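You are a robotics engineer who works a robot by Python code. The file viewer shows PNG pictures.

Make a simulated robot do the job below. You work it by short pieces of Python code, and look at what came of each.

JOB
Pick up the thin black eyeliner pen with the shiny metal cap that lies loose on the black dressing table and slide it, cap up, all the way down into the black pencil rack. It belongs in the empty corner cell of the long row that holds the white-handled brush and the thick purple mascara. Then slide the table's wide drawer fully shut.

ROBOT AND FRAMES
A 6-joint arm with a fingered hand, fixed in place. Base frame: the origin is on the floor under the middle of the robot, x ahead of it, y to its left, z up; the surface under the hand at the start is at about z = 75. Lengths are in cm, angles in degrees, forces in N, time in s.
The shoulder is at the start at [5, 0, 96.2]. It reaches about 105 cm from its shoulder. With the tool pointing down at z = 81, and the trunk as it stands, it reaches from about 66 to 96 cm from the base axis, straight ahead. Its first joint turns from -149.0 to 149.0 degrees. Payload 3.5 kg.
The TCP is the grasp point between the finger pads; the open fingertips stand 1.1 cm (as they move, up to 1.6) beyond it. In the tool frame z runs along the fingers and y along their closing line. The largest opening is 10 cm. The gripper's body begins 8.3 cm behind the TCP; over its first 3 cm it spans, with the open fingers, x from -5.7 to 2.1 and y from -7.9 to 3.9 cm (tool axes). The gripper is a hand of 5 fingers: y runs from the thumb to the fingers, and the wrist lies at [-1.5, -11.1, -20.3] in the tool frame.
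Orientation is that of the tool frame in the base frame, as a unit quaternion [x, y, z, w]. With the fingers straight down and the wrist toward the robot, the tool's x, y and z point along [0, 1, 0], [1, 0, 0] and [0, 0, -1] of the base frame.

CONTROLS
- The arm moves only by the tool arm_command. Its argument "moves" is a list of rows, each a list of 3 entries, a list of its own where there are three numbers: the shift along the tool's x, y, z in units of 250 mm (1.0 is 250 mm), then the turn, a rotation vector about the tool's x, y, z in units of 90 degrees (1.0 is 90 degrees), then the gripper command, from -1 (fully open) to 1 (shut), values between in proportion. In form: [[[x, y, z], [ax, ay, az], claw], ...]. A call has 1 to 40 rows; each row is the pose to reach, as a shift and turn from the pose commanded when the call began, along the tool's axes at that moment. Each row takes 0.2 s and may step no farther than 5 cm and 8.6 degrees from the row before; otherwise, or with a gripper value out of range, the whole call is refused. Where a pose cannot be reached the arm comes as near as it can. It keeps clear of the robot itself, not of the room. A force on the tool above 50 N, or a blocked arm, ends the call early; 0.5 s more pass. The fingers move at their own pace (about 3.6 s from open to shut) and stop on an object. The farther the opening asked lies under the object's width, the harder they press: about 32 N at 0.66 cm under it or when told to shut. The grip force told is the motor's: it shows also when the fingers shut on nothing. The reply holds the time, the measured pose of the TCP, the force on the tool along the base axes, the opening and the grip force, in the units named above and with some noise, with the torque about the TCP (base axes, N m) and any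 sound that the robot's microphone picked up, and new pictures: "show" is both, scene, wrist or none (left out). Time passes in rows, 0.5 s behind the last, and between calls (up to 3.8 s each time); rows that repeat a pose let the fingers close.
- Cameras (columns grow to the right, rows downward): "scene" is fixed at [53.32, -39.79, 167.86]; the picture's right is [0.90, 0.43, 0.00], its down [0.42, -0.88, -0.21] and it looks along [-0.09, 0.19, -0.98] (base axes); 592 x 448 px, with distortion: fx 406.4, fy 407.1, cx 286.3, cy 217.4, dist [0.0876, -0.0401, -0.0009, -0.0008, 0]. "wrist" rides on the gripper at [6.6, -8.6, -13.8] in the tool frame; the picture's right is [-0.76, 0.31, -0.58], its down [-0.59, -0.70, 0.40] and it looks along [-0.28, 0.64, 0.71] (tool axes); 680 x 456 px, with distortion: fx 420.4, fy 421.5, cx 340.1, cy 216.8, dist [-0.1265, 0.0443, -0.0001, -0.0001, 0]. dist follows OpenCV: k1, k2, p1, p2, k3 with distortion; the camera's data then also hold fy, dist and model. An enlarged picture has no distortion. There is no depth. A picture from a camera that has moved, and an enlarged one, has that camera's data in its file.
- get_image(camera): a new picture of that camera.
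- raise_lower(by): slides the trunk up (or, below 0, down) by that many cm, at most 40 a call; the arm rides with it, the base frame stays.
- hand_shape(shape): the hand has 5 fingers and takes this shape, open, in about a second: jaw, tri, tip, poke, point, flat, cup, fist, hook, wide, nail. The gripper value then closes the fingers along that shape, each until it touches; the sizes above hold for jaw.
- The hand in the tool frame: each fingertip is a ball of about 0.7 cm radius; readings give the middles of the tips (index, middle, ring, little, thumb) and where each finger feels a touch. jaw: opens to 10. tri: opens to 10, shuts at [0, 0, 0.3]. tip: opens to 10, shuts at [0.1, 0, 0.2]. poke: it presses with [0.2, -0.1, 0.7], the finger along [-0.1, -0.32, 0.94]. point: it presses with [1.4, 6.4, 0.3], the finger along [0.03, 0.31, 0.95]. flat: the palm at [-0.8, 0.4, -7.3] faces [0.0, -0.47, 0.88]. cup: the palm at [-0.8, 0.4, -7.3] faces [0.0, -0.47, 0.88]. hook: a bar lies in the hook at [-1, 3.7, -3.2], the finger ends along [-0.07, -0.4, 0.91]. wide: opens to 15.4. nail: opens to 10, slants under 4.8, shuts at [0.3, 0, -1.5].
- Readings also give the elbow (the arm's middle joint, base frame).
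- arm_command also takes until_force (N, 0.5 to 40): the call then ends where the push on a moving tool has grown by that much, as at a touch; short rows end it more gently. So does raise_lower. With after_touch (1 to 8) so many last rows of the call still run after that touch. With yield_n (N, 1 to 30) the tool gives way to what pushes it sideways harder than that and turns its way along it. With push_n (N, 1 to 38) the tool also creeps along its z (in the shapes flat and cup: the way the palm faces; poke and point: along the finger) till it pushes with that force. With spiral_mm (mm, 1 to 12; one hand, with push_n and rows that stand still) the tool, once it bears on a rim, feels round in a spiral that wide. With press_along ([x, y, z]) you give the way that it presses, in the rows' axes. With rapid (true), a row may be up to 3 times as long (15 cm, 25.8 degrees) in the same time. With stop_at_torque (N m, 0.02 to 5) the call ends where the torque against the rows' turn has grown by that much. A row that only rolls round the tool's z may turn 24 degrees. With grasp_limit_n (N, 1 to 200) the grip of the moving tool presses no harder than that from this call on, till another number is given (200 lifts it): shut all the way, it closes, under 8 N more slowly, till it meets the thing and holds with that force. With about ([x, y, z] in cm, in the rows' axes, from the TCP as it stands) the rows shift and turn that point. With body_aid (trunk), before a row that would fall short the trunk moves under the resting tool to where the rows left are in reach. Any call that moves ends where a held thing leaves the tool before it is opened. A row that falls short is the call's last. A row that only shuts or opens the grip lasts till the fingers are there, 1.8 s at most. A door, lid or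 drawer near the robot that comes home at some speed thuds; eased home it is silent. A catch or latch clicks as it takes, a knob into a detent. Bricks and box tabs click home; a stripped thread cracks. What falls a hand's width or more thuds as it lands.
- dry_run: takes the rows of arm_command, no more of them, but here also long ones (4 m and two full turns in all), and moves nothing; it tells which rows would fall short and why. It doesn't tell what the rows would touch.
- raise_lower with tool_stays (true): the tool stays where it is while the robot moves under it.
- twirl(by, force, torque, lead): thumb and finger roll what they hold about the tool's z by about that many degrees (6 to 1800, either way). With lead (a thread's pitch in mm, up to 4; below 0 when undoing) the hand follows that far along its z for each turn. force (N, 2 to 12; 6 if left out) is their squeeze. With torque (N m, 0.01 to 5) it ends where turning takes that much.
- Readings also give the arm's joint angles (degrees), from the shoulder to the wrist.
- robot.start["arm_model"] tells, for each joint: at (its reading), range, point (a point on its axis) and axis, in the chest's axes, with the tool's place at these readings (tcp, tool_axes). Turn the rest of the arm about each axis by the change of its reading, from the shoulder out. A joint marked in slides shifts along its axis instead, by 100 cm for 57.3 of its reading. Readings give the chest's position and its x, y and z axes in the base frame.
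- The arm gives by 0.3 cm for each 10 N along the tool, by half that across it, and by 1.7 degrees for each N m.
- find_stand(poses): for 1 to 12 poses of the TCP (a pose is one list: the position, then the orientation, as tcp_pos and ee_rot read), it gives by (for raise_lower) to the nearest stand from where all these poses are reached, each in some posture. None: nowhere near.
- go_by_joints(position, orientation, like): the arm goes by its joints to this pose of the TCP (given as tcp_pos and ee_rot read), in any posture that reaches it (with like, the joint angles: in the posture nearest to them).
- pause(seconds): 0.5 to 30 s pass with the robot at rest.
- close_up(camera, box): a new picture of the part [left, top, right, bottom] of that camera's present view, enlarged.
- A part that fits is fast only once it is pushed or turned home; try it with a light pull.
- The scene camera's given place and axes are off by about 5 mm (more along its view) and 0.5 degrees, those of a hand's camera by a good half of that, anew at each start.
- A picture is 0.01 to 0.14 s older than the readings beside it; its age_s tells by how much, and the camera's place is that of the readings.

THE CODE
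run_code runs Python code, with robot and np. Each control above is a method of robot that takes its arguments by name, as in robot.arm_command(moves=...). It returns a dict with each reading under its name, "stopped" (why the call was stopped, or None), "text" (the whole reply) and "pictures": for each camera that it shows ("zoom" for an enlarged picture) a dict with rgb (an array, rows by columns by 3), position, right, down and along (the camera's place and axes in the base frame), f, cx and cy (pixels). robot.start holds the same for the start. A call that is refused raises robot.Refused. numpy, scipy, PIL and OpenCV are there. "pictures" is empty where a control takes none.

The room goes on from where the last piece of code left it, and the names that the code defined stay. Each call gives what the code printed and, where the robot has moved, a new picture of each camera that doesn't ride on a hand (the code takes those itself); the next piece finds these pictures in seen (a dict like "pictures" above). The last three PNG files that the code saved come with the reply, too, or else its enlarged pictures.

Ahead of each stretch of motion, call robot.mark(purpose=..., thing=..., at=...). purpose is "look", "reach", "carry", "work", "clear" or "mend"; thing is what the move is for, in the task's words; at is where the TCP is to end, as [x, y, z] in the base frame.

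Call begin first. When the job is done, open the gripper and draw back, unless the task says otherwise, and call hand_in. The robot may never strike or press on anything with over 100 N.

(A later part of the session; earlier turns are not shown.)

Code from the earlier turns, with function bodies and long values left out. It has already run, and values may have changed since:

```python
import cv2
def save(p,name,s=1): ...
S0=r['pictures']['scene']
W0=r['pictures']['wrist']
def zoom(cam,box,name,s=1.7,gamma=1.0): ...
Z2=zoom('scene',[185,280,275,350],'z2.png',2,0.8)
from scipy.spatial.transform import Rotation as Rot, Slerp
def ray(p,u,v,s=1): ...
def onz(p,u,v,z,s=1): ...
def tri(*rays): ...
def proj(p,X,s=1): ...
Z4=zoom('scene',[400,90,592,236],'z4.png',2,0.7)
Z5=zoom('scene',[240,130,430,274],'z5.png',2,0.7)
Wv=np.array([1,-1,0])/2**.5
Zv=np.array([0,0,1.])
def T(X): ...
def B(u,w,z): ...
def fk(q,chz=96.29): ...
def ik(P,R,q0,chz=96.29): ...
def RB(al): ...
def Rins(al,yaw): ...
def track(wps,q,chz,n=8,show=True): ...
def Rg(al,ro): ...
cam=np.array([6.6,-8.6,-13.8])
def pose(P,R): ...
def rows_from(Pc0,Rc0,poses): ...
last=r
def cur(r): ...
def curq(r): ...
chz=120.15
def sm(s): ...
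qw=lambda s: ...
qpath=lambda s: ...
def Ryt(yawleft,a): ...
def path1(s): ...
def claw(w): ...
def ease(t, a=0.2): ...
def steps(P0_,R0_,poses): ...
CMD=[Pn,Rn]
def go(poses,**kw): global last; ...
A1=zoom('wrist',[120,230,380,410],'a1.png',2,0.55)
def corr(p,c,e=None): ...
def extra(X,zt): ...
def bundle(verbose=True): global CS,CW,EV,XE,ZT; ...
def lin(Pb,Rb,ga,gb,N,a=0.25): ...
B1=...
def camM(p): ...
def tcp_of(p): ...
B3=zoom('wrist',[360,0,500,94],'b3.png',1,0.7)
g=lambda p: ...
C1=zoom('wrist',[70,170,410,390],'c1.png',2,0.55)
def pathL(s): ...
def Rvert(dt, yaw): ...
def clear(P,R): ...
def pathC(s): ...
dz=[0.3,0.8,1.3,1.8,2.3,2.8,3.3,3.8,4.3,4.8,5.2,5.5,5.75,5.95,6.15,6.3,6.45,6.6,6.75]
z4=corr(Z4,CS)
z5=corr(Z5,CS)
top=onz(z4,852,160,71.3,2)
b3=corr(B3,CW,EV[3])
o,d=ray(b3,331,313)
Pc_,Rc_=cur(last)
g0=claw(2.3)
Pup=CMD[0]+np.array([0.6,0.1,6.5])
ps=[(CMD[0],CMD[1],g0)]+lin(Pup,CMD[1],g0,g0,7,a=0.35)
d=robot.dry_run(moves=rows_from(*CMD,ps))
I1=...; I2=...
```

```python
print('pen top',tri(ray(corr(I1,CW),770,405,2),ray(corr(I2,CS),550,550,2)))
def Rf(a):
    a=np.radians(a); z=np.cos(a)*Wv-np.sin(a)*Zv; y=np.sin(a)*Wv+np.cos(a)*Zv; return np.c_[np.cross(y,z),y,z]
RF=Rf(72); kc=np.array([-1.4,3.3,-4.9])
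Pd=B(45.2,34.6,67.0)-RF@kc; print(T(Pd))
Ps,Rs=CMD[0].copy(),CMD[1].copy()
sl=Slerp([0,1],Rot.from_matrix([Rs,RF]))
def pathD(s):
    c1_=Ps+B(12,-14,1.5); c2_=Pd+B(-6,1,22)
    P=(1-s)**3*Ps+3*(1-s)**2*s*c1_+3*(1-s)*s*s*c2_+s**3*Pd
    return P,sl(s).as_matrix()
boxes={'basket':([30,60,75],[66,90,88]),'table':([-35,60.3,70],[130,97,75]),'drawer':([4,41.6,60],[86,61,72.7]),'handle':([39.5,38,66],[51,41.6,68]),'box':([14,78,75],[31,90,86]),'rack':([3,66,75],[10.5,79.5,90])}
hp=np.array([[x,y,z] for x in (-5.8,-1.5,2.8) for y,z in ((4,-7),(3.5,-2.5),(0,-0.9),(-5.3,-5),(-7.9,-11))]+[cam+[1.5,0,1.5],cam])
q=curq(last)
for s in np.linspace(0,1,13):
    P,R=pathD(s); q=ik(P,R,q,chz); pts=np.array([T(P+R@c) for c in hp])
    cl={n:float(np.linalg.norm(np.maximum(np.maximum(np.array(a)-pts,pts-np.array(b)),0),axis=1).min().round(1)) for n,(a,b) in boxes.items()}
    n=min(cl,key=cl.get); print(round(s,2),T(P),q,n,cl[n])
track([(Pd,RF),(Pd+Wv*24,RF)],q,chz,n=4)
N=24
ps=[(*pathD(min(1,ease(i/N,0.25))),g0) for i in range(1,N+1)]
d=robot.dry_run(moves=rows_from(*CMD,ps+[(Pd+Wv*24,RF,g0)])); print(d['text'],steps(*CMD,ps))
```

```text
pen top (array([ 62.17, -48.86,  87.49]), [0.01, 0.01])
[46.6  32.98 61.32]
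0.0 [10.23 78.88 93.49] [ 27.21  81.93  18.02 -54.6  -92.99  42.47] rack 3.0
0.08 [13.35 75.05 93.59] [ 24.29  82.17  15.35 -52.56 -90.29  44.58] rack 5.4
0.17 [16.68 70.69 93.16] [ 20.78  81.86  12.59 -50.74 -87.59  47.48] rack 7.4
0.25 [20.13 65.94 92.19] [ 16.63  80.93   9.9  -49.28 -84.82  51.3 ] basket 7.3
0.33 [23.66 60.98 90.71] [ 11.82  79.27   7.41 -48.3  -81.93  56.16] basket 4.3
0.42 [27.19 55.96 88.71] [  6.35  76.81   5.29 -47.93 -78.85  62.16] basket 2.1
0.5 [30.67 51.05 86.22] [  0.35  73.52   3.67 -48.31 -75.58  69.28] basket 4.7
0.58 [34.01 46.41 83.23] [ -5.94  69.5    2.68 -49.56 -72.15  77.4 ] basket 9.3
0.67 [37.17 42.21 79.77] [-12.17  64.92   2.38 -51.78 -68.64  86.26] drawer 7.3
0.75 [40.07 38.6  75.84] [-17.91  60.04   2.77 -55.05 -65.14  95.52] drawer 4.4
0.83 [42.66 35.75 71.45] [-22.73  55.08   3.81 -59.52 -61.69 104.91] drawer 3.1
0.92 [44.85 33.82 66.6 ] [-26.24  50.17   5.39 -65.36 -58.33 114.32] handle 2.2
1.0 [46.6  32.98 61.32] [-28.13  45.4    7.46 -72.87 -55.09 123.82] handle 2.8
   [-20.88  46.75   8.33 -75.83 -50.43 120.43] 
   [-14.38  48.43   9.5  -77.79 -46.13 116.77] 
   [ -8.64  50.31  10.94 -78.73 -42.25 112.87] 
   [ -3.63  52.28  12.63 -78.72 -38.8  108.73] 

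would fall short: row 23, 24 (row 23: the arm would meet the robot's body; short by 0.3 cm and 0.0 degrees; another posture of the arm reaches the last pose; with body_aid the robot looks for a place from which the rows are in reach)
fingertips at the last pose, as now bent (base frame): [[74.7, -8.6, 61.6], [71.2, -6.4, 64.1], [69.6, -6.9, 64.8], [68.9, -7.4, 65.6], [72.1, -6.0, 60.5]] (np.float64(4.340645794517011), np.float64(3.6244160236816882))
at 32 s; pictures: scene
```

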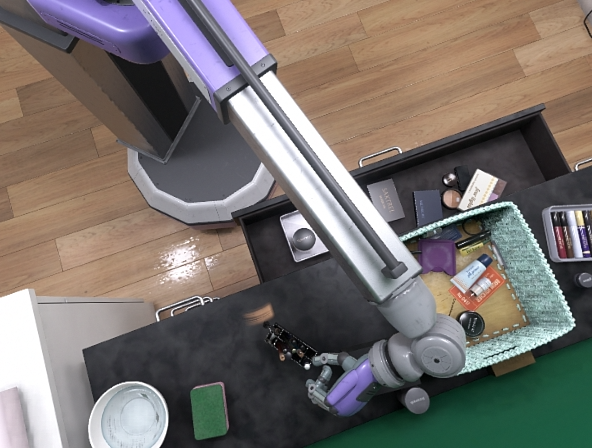

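```python
robot.mark(purpose='reach',thing="table's wide drawer",at=[float(x) for x in Pd])
r=robot.hand_shape(shape='fist'); last=r; print(r['text'])
J1=zoom('scene',[285,340,395,424],'j1.png',2,0.8)
P,R=cur(r); j1=corr(J1,CS)
im=cv2.imread('j1.png')
for x,col in ((-4.3,(0,0,255)),(-1,(0,200,0))):
    for z in (-2,-4,-6,-8):
        for y in (3,4):
            cv2.circle(im,tuple(int(v) for v in proj(j1,P+R@np.array([x,y,z]),2)),4,col,-1)
cv2.imwrite('j1.png',im)
```

```text
time_s: 33.5
tcp_pos: [63.01, -48.44, 93.44]
ee_rot: [0.921, 0.058, -0.384, 0.021]
force: [-0.5, 0.3, 0.5]
ft_torque: [0.01, 0.0, 0.02]
width: 0.0
gripper_force: 0.0
shape: fist
fingertips: [[0.45, -1.52, -4.05], [-0.91, -1.7, -3.76], [-2.37, -2.09, -4.13], [-3.51, -1.74, -4.49], [2.0, 1.85, -1.73]]
joint angles: [27.2, 81.9, 0.0, 17.9, -54.6, -92.9, 42.6]
elbow: [66.07, -31.18, 110.41]
trunk travel left (down, up): [-69.6, 1.4]
chest position: [0.13, -0.07, 120.0]
chest axes: [[1.0, 0.0, -0.001], [0.0, 1.0, 0.0003], [0.001, -0.0003, 1.0]]
j1.png (450, 592, 3) 2211.9 7.0 -655.3
at 34 s; pictures: scene, j1.png
```

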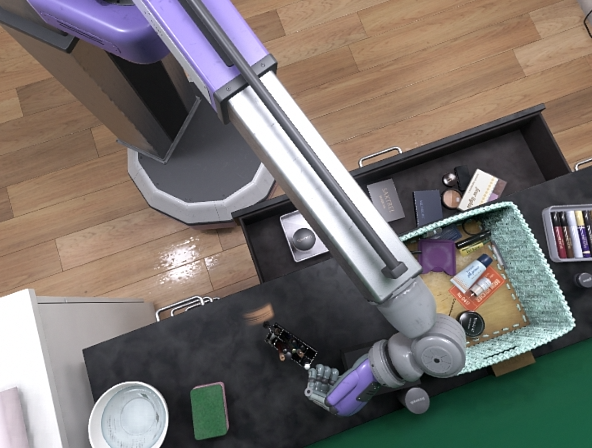

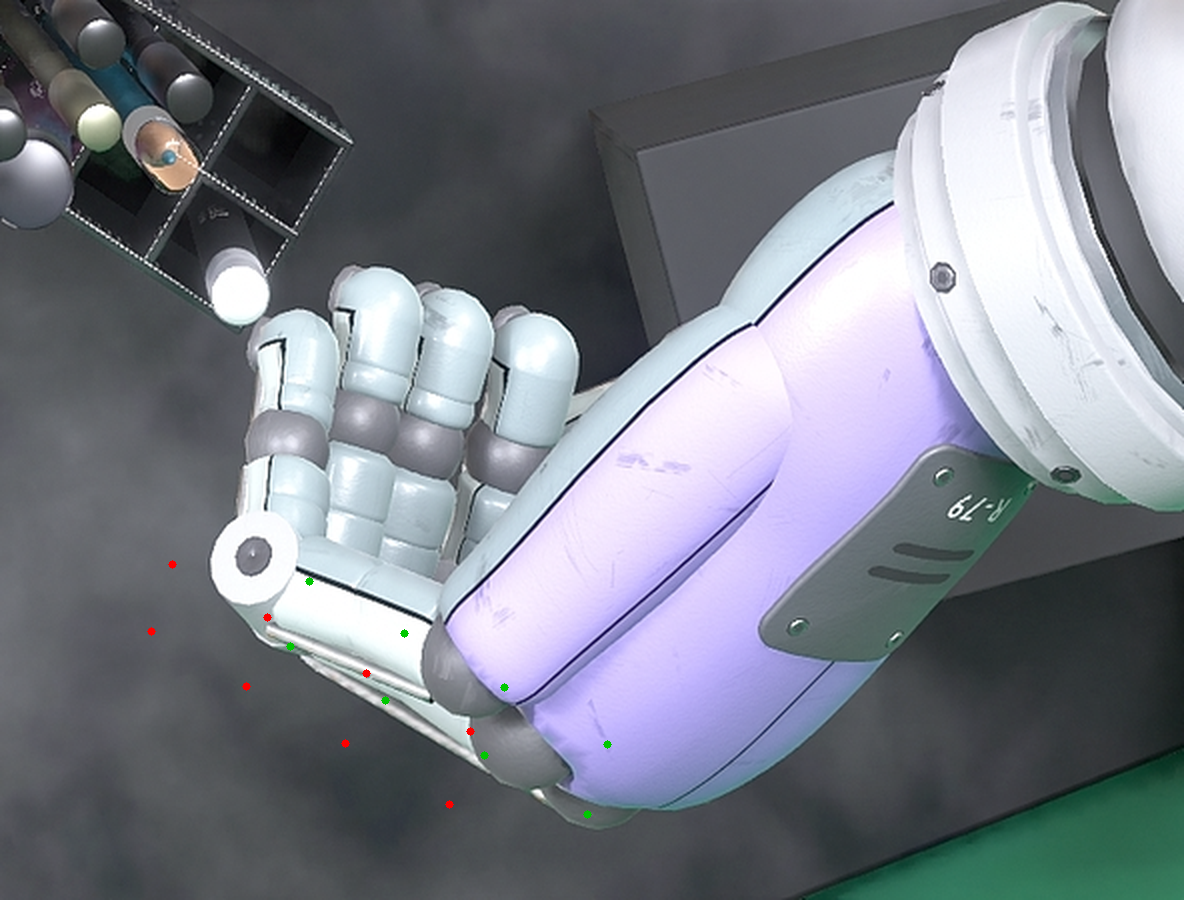

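```python
RF=Rf(86); kc=np.array([-1.4,3.9,-5.5])
Pd=B(45.2,34.8,66.9)-RF@kc; print(T(Pd))
sl=Slerp([0,1],Rot.from_matrix([Rs,RF]))
def pathD(s):
    c1_=Ps+B(9,-15,2.5); c2_=Pd+B(-7,0,24)
    P=(1-s)**3*Ps+3*(1-s)**2*s*c1_+3*(1-s)*s*s*c2_+s**3*Pd
    return P,sl(s).as_matrix()
hp=np.array([[x,y,z] for x in (-5.8,-1.5,2.8) for y,z in ((4,-8),(4,-5),(3.8,-2),(0,-0.9),(-5.3,-5),(-7.9,-11))]+[cam+[1.5,0,1.5],cam])
q=curq(last); mc=99
for s in np.linspace(0,1,25):
    P,R=pathD(s); q=ik(P,R,q,chz); pts=np.array([T(P+R@c) for c in hp])
    cl={n:float(np.linalg.norm(np.maximum(np.maximum(np.array(a)-pts,pts-np.array(b)),0),axis=1).min().round(1)) for n,(a,b) in boxes.items()}
    n=min(cl,key=cl.get); mc=min(mc,cl[n]); print(round(s,2),T(P),q,n,cl[n])
N=24
ps=[(*pathD(min(1,ease(i/N,0.25))),-1.0) for i in range(1,N+1)]
d=robot.dry_run(moves=rows_from(*CMD,ps+[(Pd+Wv*24,RF,-1.0)])); print(d['text'],steps(*CMD,ps),mc)
if 'every row is in reach' in d['text'] and mc>2.2 and steps(*CMD,ps)[0]<4.95:
    robot.mark(purpose='reach',thing="table's wide drawer",at=[float(x) for x in Pd])
    r10=go(ps,show='wrist'); W10=r10['pictures']['wrist']
    K1=zoom('wrist',[0,0,680,456],'k1.png',2,0.6)
    K2=zoom('scene',[320,100,440,192],'k2.png',2,0.7)
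```

```text
[46.6  31.29 61.14]
0.0 [10.23 78.88 93.49] [ 27.21  81.93  18.02 -54.6  -92.99  42.47] rack 3.0
0.04 [11.41 76.91 93.73] [ 26.12  82.24  16.66 -53.24 -91.87  42.88] rack 3.9
0.08 [12.7  74.79 93.84] [ 24.86  82.45  15.26 -51.89 -90.8   43.48] rack 4.5
0.12 [14.09 72.53 93.8 ] [ 23.44  82.53  13.84 -50.55 -89.75  44.28] rack 5.6
0.17 [15.56 70.14 93.63] [ 21.84  82.48  12.41 -49.24 -88.71  45.3 ] rack 6.7
0.21 [17.11 67.67 93.32] [ 20.06  82.28  11.   -47.98 -87.67  46.56] rack 7.3
0.25 [18.73 65.11 92.87] [ 18.09  81.93   9.61 -46.77 -86.6   48.07] rack 8.2
0.29 [20.39 62.51 92.28] [ 15.93  81.4    8.28 -45.63 -85.49  49.85] basket 7.8
0.33 [22.11 59.87 91.55] [ 13.57  80.69   7.01 -44.58 -84.31  51.9 ] basket 6.0
0.38 [23.85 57.23 90.68] [ 11.03  79.79   5.84 -43.63 -83.05  54.24] basket 4.4
0.42 [25.61 54.6  89.68] [  8.31  78.67   4.77 -42.8  -81.68  56.85] basket 3.4
0.46 [27.39 52.   88.53] [  5.44  77.34   3.83 -42.1  -80.18  59.75] basket 3.5
0.5 [29.17 49.46 87.25] [  2.44  75.81   3.04 -41.56 -78.53  62.9 ] basket 5.8
0.54 [30.93 47.   85.83] [ -0.64  74.07   2.4  -41.2  -76.74  66.28] basket 7.9
0.58 [32.68 44.64 84.28] [ -3.77  72.14   1.93 -41.03 -74.78  69.85] basket 10.3
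0.62 [34.39 42.39 82.58] [ -6.89  70.06   1.65 -41.08 -72.66  73.57] drawer 9.9
0.67 [36.06 40.3  80.75] [ -9.93  67.84   1.54 -41.38 -70.38  77.41] drawer 8.2
0.71 [37.68 38.36 78.78] [-12.84  65.51   1.61 -41.93 -67.96  81.3 ] drawer 6.9
0.75 [39.23 36.62 76.67] [-15.55  63.11   1.85 -42.79 -65.41  85.23] drawer 5.5
0.79 [40.71 35.08 74.43] [-18.01  60.66   2.26 -43.96 -62.73  89.16] drawer 4.1
0.83 [42.1  33.78 72.04] [-20.17  58.18   2.83 -45.49 -59.93  93.08] drawer 3.9
0.88 [43.4  32.72 69.52] [-21.97  55.7    3.54 -47.41 -57.04  96.99] handle 3.6
0.92 [44.59 31.94 66.87] [-23.37  53.22   4.39 -49.78 -54.06 100.93] handle 2.4
0.96 [45.66 31.46 64.07] [-24.34  50.76   5.37 -52.65 -50.99 104.92] handle 2.8
1.0 [46.6  31.29 61.14] [-24.83  48.33   6.47 -56.11 -47.86 109.02] handle 3.1
every row is in reach
fingertips at the last pose, as now bent (base frame): [[71.3, -4.5, 65.2], [70.1, -5.2, 64.9], [68.8, -6.1, 65.2], [68.3, -7.1, 65.6], [74.9, -5.8, 62.9]] (np.float64(4.471413598997039), np.float64(3.308245590961318)) 2.4
time_s: 38.9
tcp_pos: [55.2, 10.9, 61.26]
ee_rot: [0.924, 0.382, 0.014, 0.03]
force: [0.2, 0.1, -0.1]
ft_torque: [0.04, 0.0, 0.02]
width: 0.0
gripper_force: 0.1
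shape: fist
fingertips: [[0.37, -1.6, -4.39], [-0.88, -1.91, -4.62], [-2.31, -2.24, -5.05], [-3.34, -1.89, -5.62], [2.05, 1.8, -1.89]]
joint angles: [-24.9, 48.4, 0.0, 6.4, -55.9, -47.7, 109.1]
elbow: [38.29, 15.59, 87.26]
joints allow a turn about the tool's z of: [100.0, -50.0]
trunk travel left (down, up): [-69.6, 1.4]
chest position: [-0.06, -0.05, 120.03]
chest axes: [[1.0, 0.0, -0.0004], [0.0, 1.0, -0.001], [0.0004, 0.001, 1.0]]
T [46.74 31.32 61.26] err [0.12 0.08 0.12] [ 0.27  0.03 -0.07]
k1.png (455, 680, 3) 383.5 339.8 216.2
k2.png (450, 592, 3) 2007.2 -162.2 574.1
at 39 s; pictures: scene, k1.png, k2.png
```

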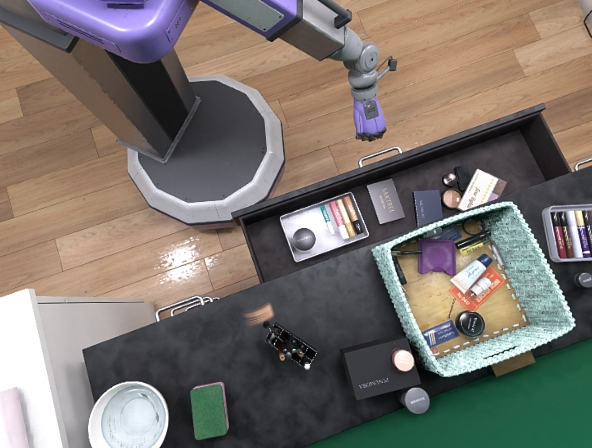

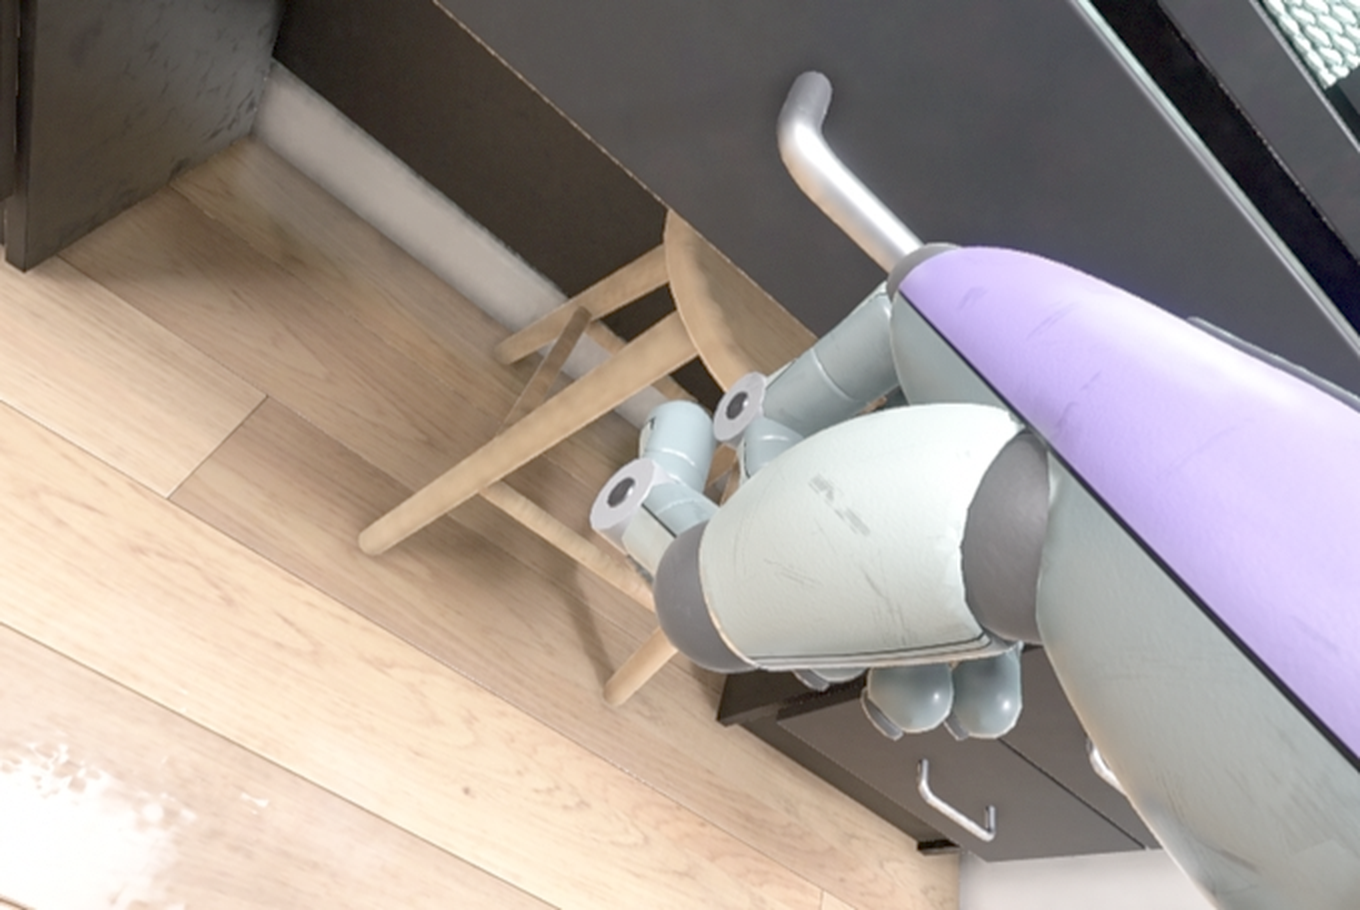

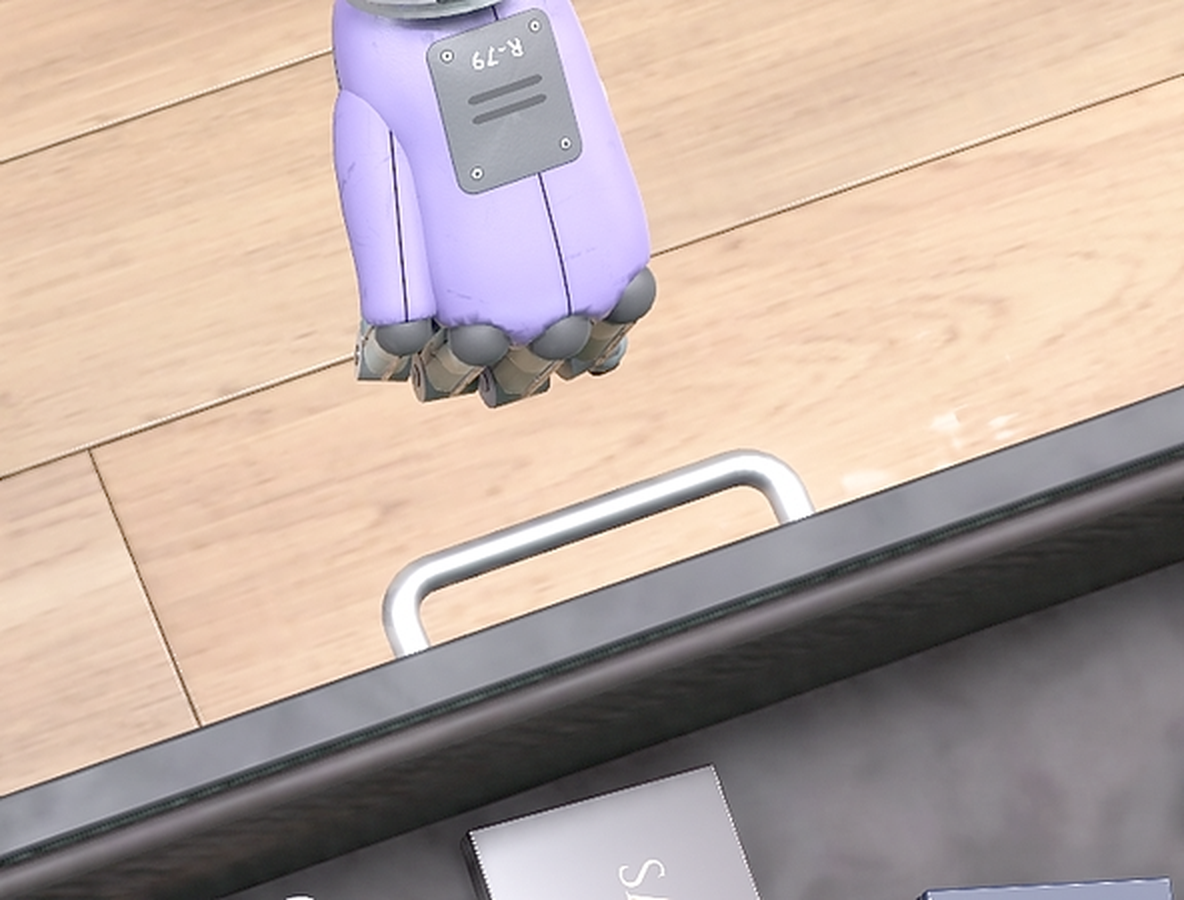

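```python
k1=corr(K1,CW); k2=corr(K2,CS); w0=corr(W0,CW,EV[0])
H,e=tri(ray(k1,800,140,2),ray(k2,768,470,2)); print('handle knee',T(H),e)
o,d=ray(k1,600,146,2); print('front bottom',T(o+d*(41.65-o@Wv)/(d@Wv)))
print('palette',T(tri(ray(z4,370,728,2),ray(w0,94,83,1.5))[0]),'midnight',T(tri(ray(z4,262,615,2),ray(w0,17,97,1.5))[0]),'round',T(tri(ray(corr(seen['scene'],CS),304,239),ray(w0,78,524,1.5))[0]))
if abs(H[2]-66.9)<1.5:
    dist=np.cumsum([0.4,0.8,0.8,0.7,0.6,0.6,0.9,1.2]+[1.4]*8+[1.2,0.9,0.6,0.3]); print(dist[-1])
    ps=[(CMD[0]+Wv*x,CMD[1],-1.0) for x in dist]
    robot.mark(purpose='work',thing="table's wide drawer",at=[float(x) for x in CMD[0]+Wv*22.3])
    r11=go(ps,show='wrist')
    L1=zoom('wrist',[0,0,680,456],'l1.png',2,0.6)
    L2=zoom('scene',[230,180,430,330],'l2.png',2,0.7)
```

```text
handle knee [50.42 38.72 67.31] [0.01, 0.01]
front bottom [53.79 41.65 61.98]
palette [59.15 58.42 65.14] midnight [57.37 52.28 64.13] round [19.2  52.91 66.28]
20.200000000000003
time_s: 43.2
tcp_pos: [69.45, -3.36, 61.1]
ee_rot: [0.924, 0.382, 0.014, 0.035]
force: [-1.1, 1.7, 1.9]
ft_torque: [-0.11, -0.06, -0.01]
width: 0.0
gripper_force: 0.0
shape: fist
fingertips: [[0.37, -1.6, -4.39], [-0.96, -2.0, -4.48], [-2.31, -2.24, -5.05], [-3.34, -1.89, -5.62], [2.05, 1.8, -1.89]]
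touch: [-, [-1.03, 3.59, -5.54], -, -, -]
joint angles: [-4.7, 54.2, 0.0, 11.0, -54.4, -38.2, 89.4]
elbow: [51.31, 3.76, 86.54]
joints allow a turn about the tool's z of: [100.0, -30.0]
trunk travel left (down, up): [-69.6, 1.4]
chest position: [-0.04, -0.08, 120.03]
chest axes: [[1.0, 0.0, -0.0006], [0.0, 1.0, -0.0008], [0.0006, 0.0008, 1.0]]
T [46.73 51.48 61.1 ] err [ 0.09  0.1  -0.04] [-0.26 -0.19 -0.08]
l1.png (455, 680, 3) 383.5 339.8 216.2
l2.png (450, 592, 3) 1212.5 167.4 114.0
at 43 s; pictures: scene, l1.png, l2.png
```

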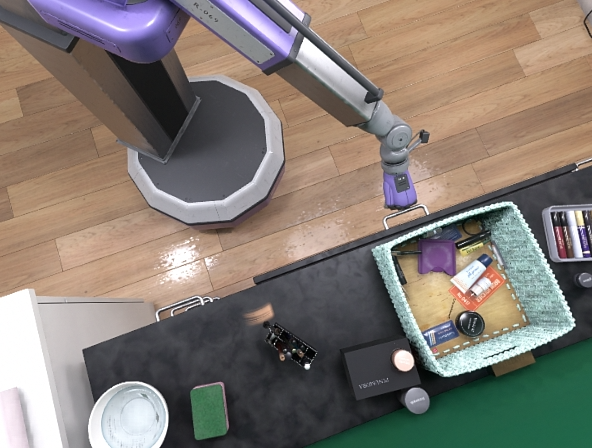

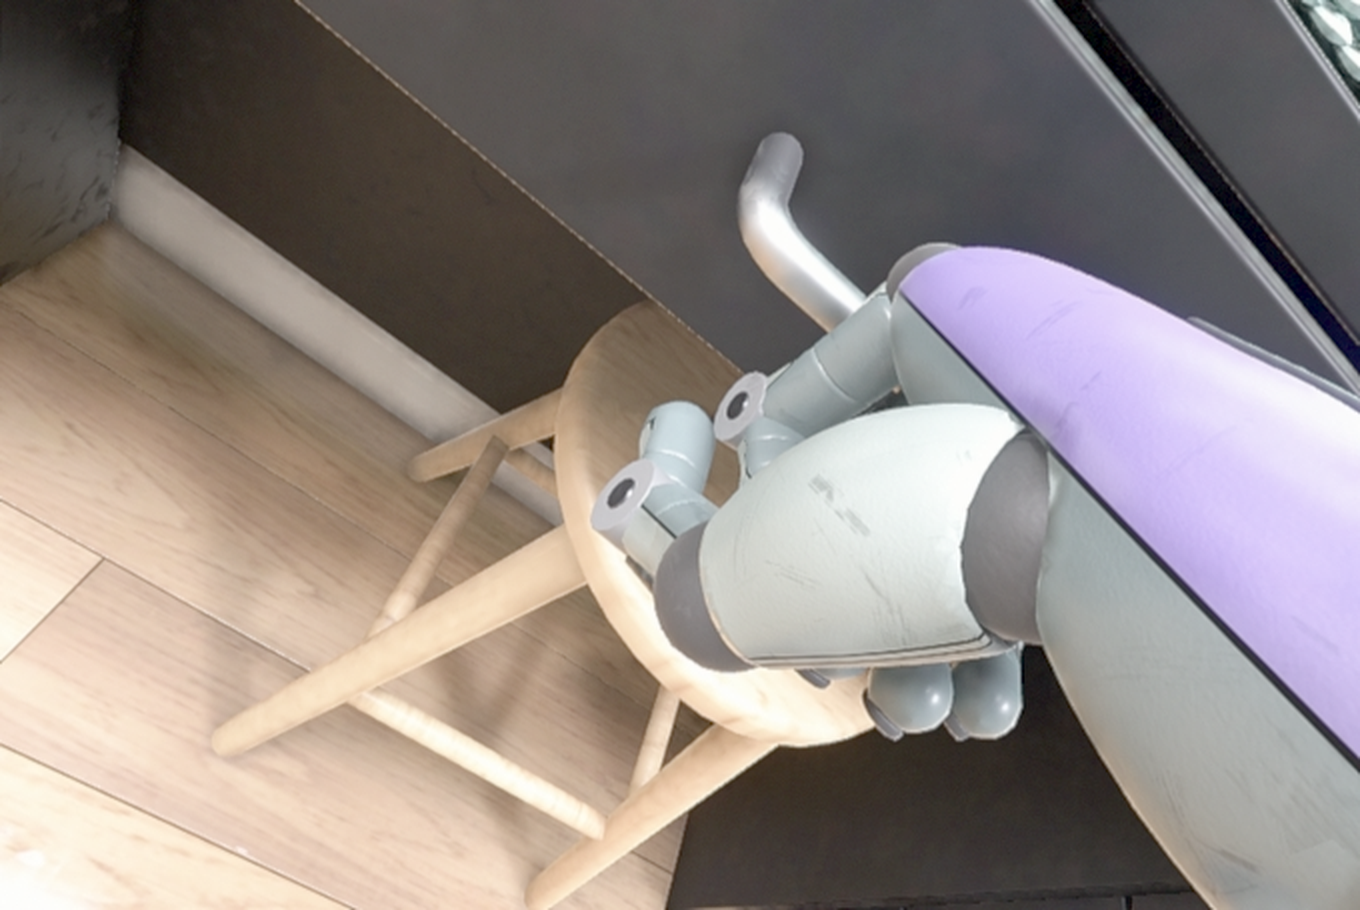

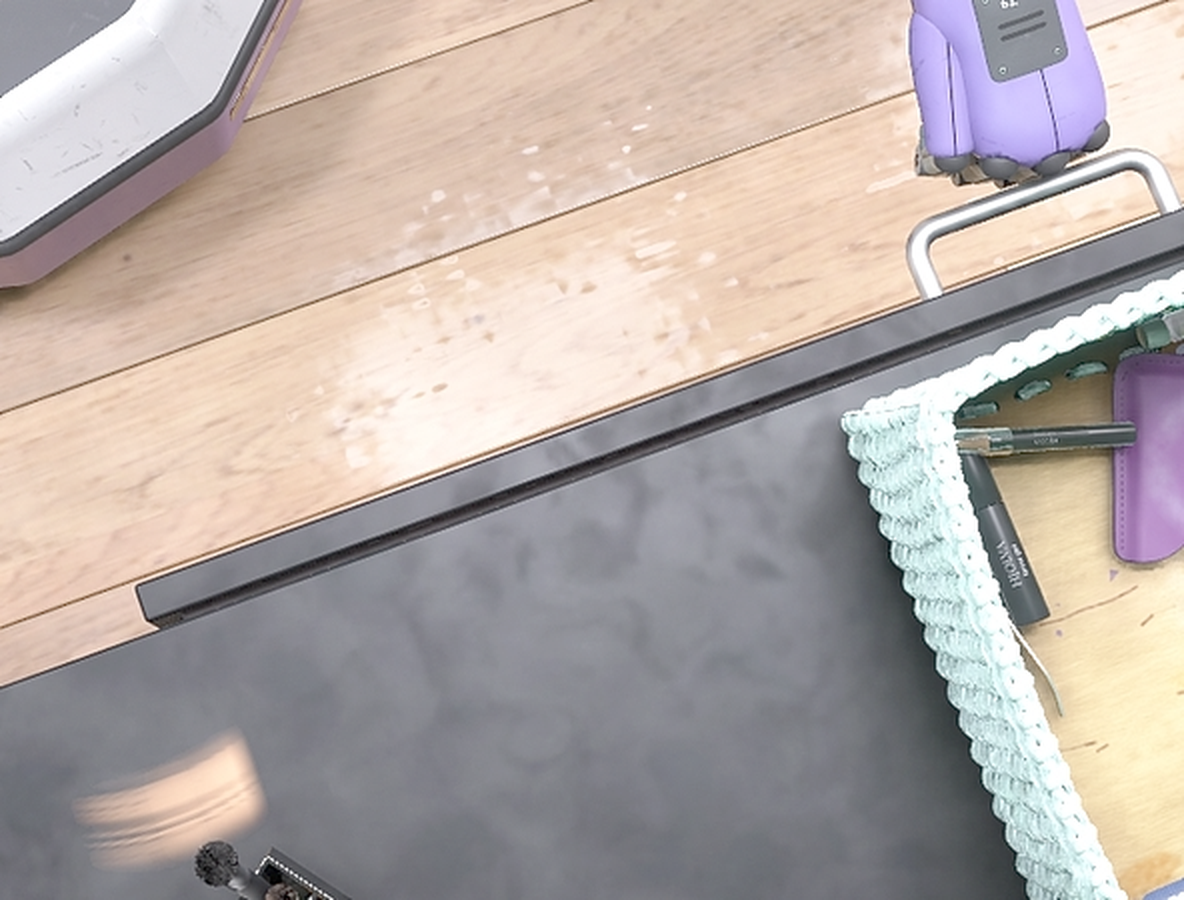

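```python
l2=corr(L2,CS); print('front',T(onz(l2,136,587,72.5,2)),T(onz(l2,900,309,72.5,2)))
dist=np.cumsum([0.3,0.4,0.4,0.4,0.3,0.25]+[0.2]*10); print(dist[-1])
ps=[(CMD[0]+Wv*x,CMD[1],-1.0) for x in dist]
robot.mark(purpose='work',thing="table's wide drawer",at=[float(x) for x in CMD[0]+Wv*2.6])
r12=go(ps,until_force=9,show='wrist')
M1=zoom('wrist',[0,0,680,456],'m1.png',2,0.6)
M2=zoom('scene',[360,190,460,266],'m2.png',2,0.7)
M3=zoom('scene',[145,260,285,366],'m3.png',2,0.7)
```

```text
front [ 4.14 58.26 72.5 ] [36.64 58.11 72.5 ]
4.050000000000002
time_s: 46.0
tcp_pos: [71.2, -5.16, 61.42]
ee_rot: [0.924, 0.38, 0.016, 0.035]
force: [-3.0, 2.9, -0.6]
ft_torque: [-0.17, -0.15, -0.05]
width: 0.0
gripper_force: 0.1
shape: fist
fingertips: [[0.37, -1.6, -4.39], [-0.85, -1.94, -4.51], [-2.31, -2.24, -5.05], [-3.34, -1.89, -5.62], [2.05, 1.8, -1.89]]
touch: [-, [-1.08, 3.53, -5.36], -, -, -]
joint angles: [-2.8, 55.1, 0.0, 11.8, -53.8, -37.4, 87.2]
elbow: [53.11, 2.52, 86.37]
joints allow a turn about the tool's z of: [90.0, -30.0]
trunk travel left (down, up): [-69.6, 1.4]
chest position: [-0.04, -0.07, 120.03]
chest axes: [[1.0, -0.0001, -0.0005], [0.0001, 1.0, -0.0009], [0.0005, 0.0009, 1.0]]
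heard: thud
stopped in row 12: the force on the tool changed by as much as was asked; the commanded pose now lies on the row's line, as far along as the tool got
T [46.7  53.99 61.42] err [-1.03  1.16  0.28] [-0.17 -0.41 -0.28]
m1.png (455, 680, 3) 383.5 339.8 216.2
m2.png (450, 592, 3) 2422.1 -433.8 162.3
m3.png (450, 592, 3) 1737.6 597.1 -179.1
at 46 s; pictures: scene, m1.png, m2.png, m3.png
```

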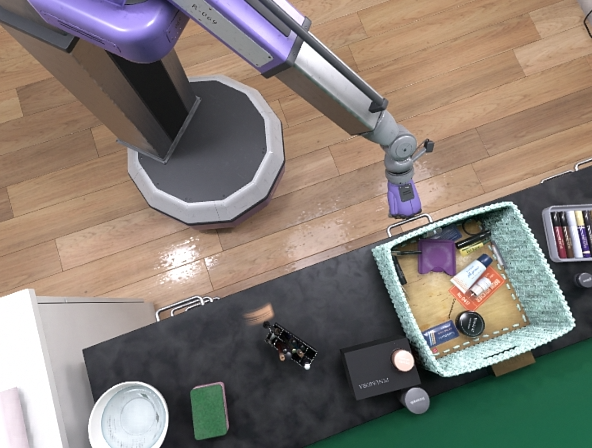

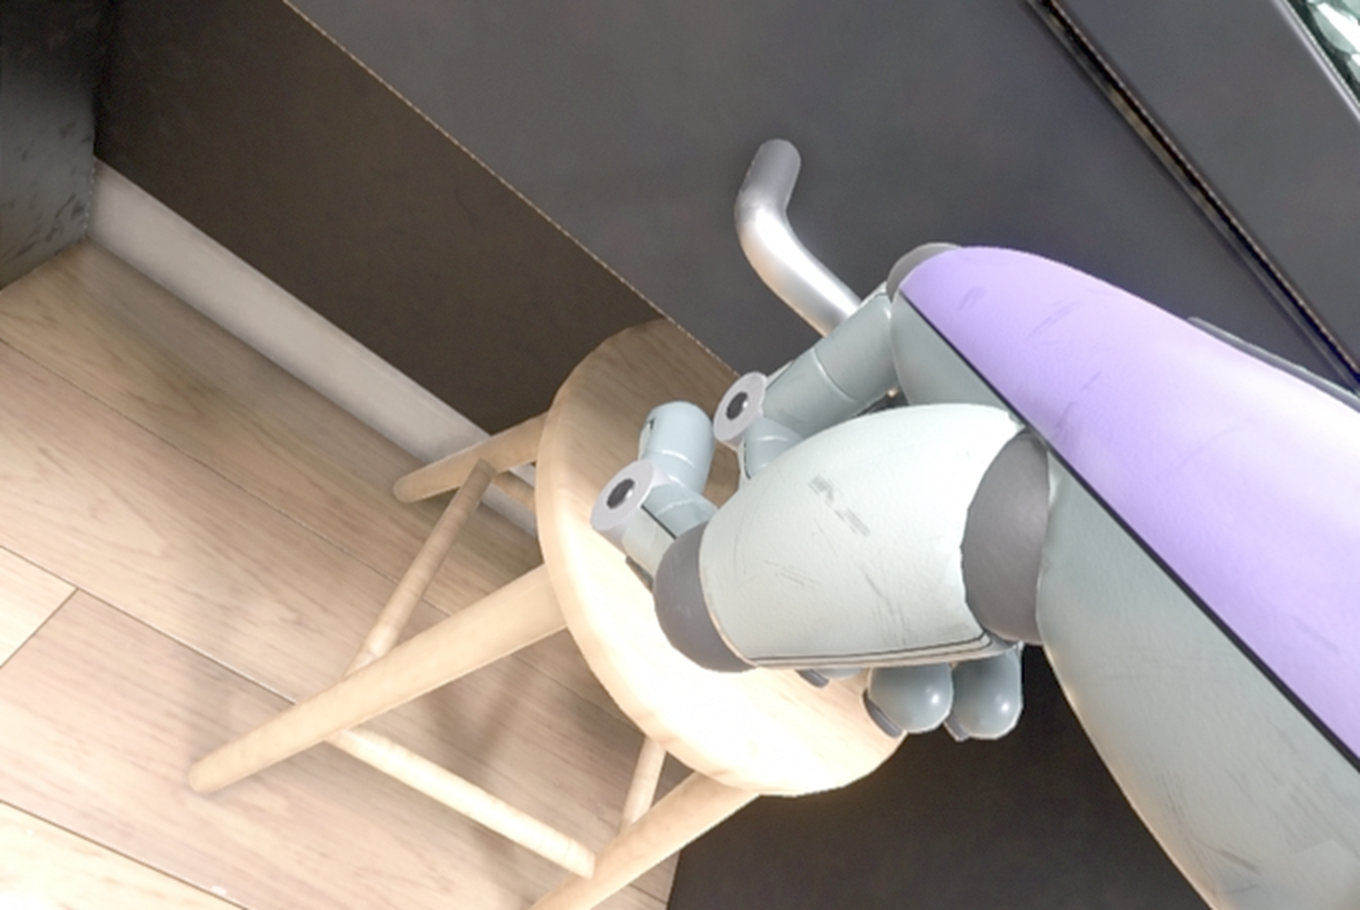

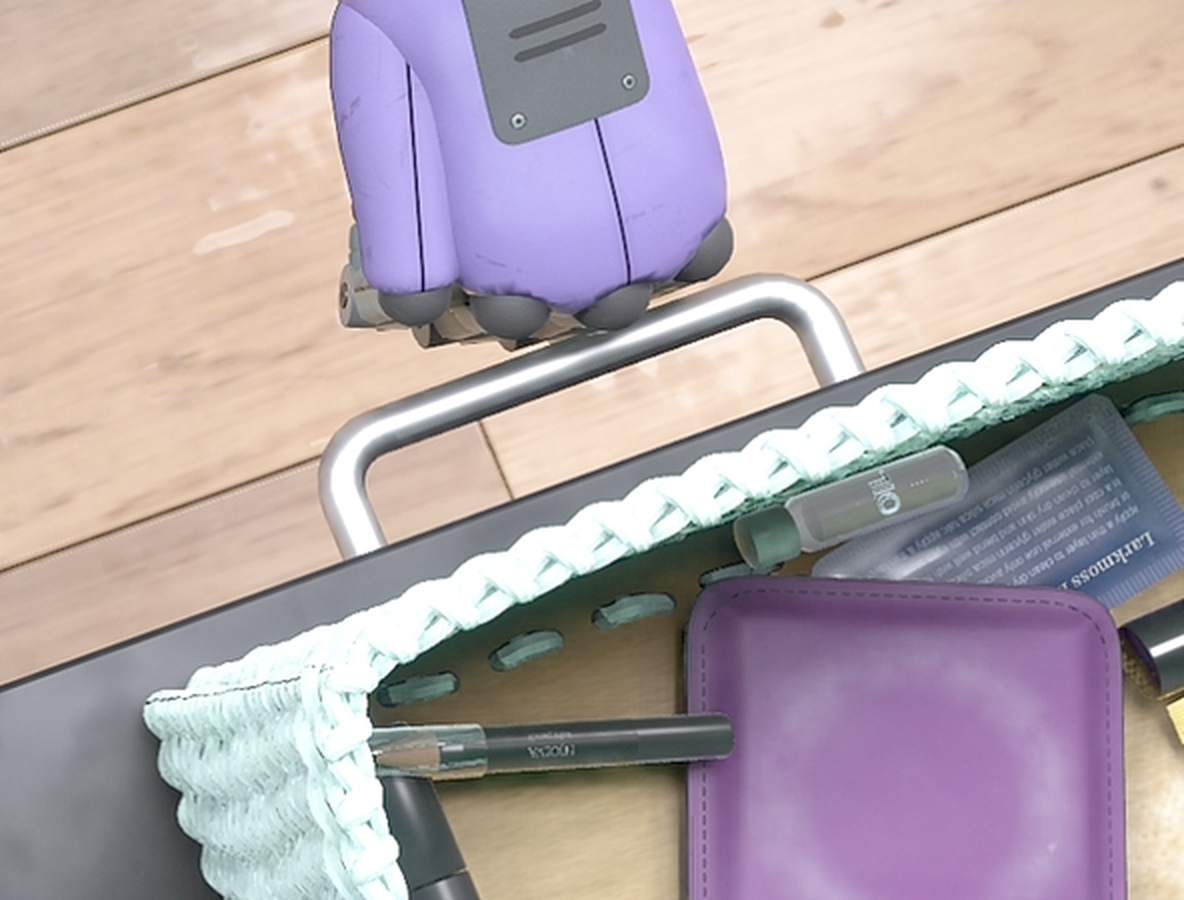

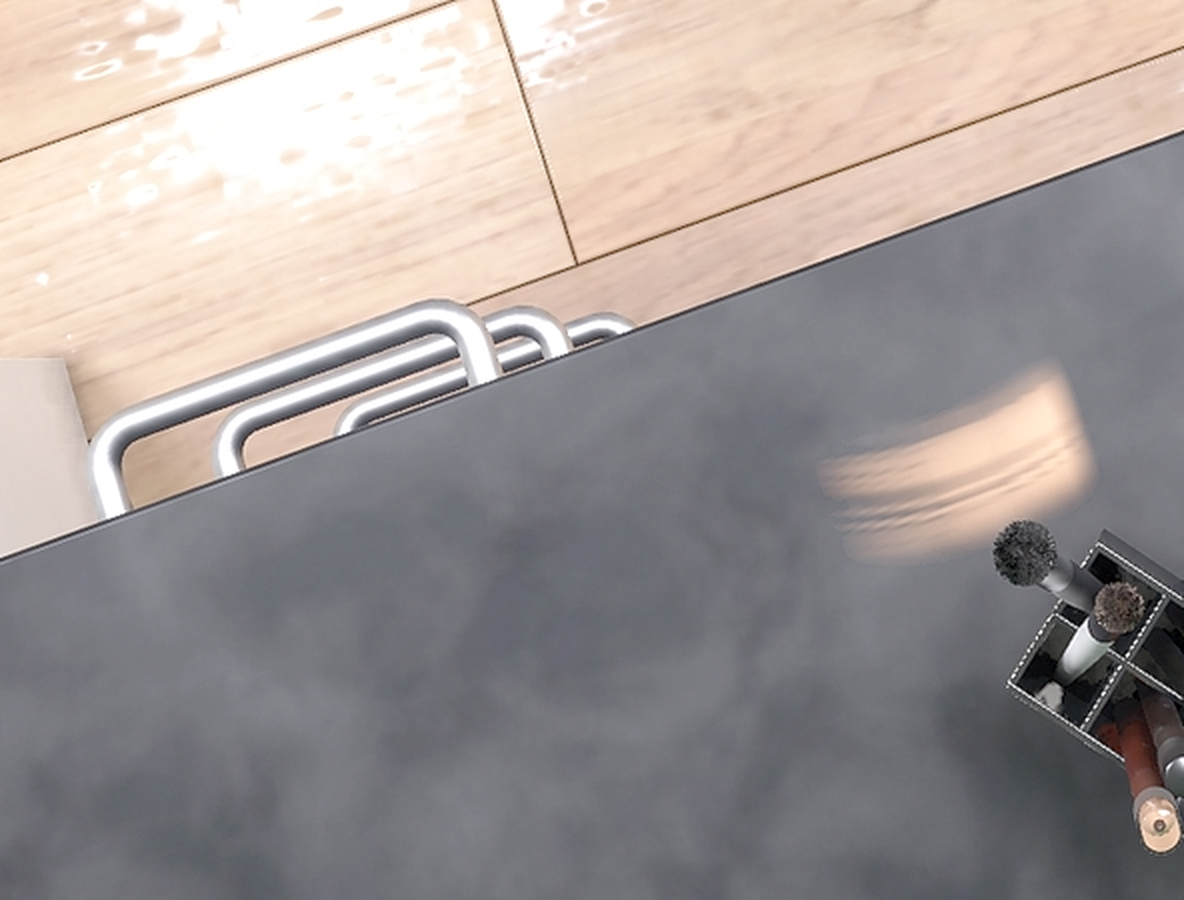

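```python
m2=corr(M2,CS); m3=corr(M3,CS)
hw=T(onz(m2,560,362,67.3,2)); sw=T(onz(m3,270,371,67.3,2)); print('wide',hw,'side',sw,'other side',T(onz(z4,1150,442,67.3,2)))
if abs(hw[1]-sw[1])<0.25:
    Pe=CMD[0]+B(0,-12,4)
    ps=lin(Pe,CMD[1],-1,-1,8)
    d=robot.dry_run(moves=rows_from(*CMD,ps)); print(d['text'])
    if 'every row is in reach' in d['text']:
        robot.mark(purpose='clear',thing="table's wide drawer",at=[float(x) for x in Pe])
        go(ps)
        last=robot.hand_shape(shape='jaw'); print(last['text'])
        N1=zoom('wrist',[0,0,680,456],'n1.png',1.6,0.6)
        N2=zoom('scene',[360,190,460,266],'n2.png',2,0.7)
        N3=zoom('scene',[250,312,330,376],'n3.png',2,0.6)
```

```text
wide [45.11 57.34 67.3 ] side [-15.32  57.45  67.3 ] other side [93.89 58.37 67.3 ]
every row is in reach
fingertips at the last pose, as now bent (base frame): [[61.7, 4.7, 69.6], [60.6, 4.1, 69.7], [59.4, 3.4, 70.1], [58.8, 2.4, 70.8], [65.4, 3.5, 67.3]]
time_s: 48.8
tcp_pos: [62.86, 3.27, 65.36]
ee_rot: [0.924, 0.382, 0.015, 0.031]
force: [0.0, 0.1, 0.1]
ft_torque: [-0.02, 0.01, -0.03]
width: 0.0
gripper_force: 0.0
shape: fist
fingertips: [[0.37, -1.6, -4.39], [-0.89, -1.88, -4.35], [-2.31, -2.24, -5.05], [-3.34, -1.89, -5.62], [2.05, 1.8, -1.89]]
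joint angles: [-12.9, 54.4, 0.0, 7.1, -53.5, -43.6, 94.8]
elbow: [45.23, 8.99, 90.8]
joints allow a turn about the tool's z of: [110.0, -30.0]
trunk travel left (down, up): [-69.6, 1.4]
chest position: [-0.04, -0.08, 120.03]
chest axes: [[1.0, 0.0, -0.0006], [0.0, 1.0, -0.0009], [0.0006, 0.0009, 1.0]]
T [46.76 42.14 65.36] err [ 0.15 -0.06 -0.06] [0.38 0.29 0.22]
time_s: 49.7
tcp_pos: [62.85, 3.25, 65.32]
ee_rot: [0.924, 0.382, 0.016, 0.031]
force: [-0.2, 1.0, -0.7]
ft_torque: [0.0, 0.01, 0.04]
width: 9.24
gripper_force: 0.0
shape: jaw
fingertips: [[0.64, 5.12, 0.12], [-1.03, 4.72, 0.53], [-2.75, 5.22, 0.22], [-4.42, 4.22, -1.57], [0.2, -5.67, 0.27]]
joint angles: [-12.8, 54.4, 0.0, 7.1, -53.5, -43.6, 94.7]
elbow: [45.09, 9.32, 90.62]
trunk travel left (down, up): [-69.6, 1.4]
chest position: [-0.04, -0.08, 120.03]
chest axes: [[1.0, 0.0, -0.0006], [0.0, 1.0, -0.0009], [0.0006, 0.0009, 1.0]]
n1.png (455, 680, 3) 383.5 339.8 216.2
n2.png (450, 592, 3) 2422.1 -433.8 162.3
n3.png (450, 592, 3) 2922.3 269.3 -675.8
at 50 s; pictures: scene, n1.png, n2.png, n3.png
```

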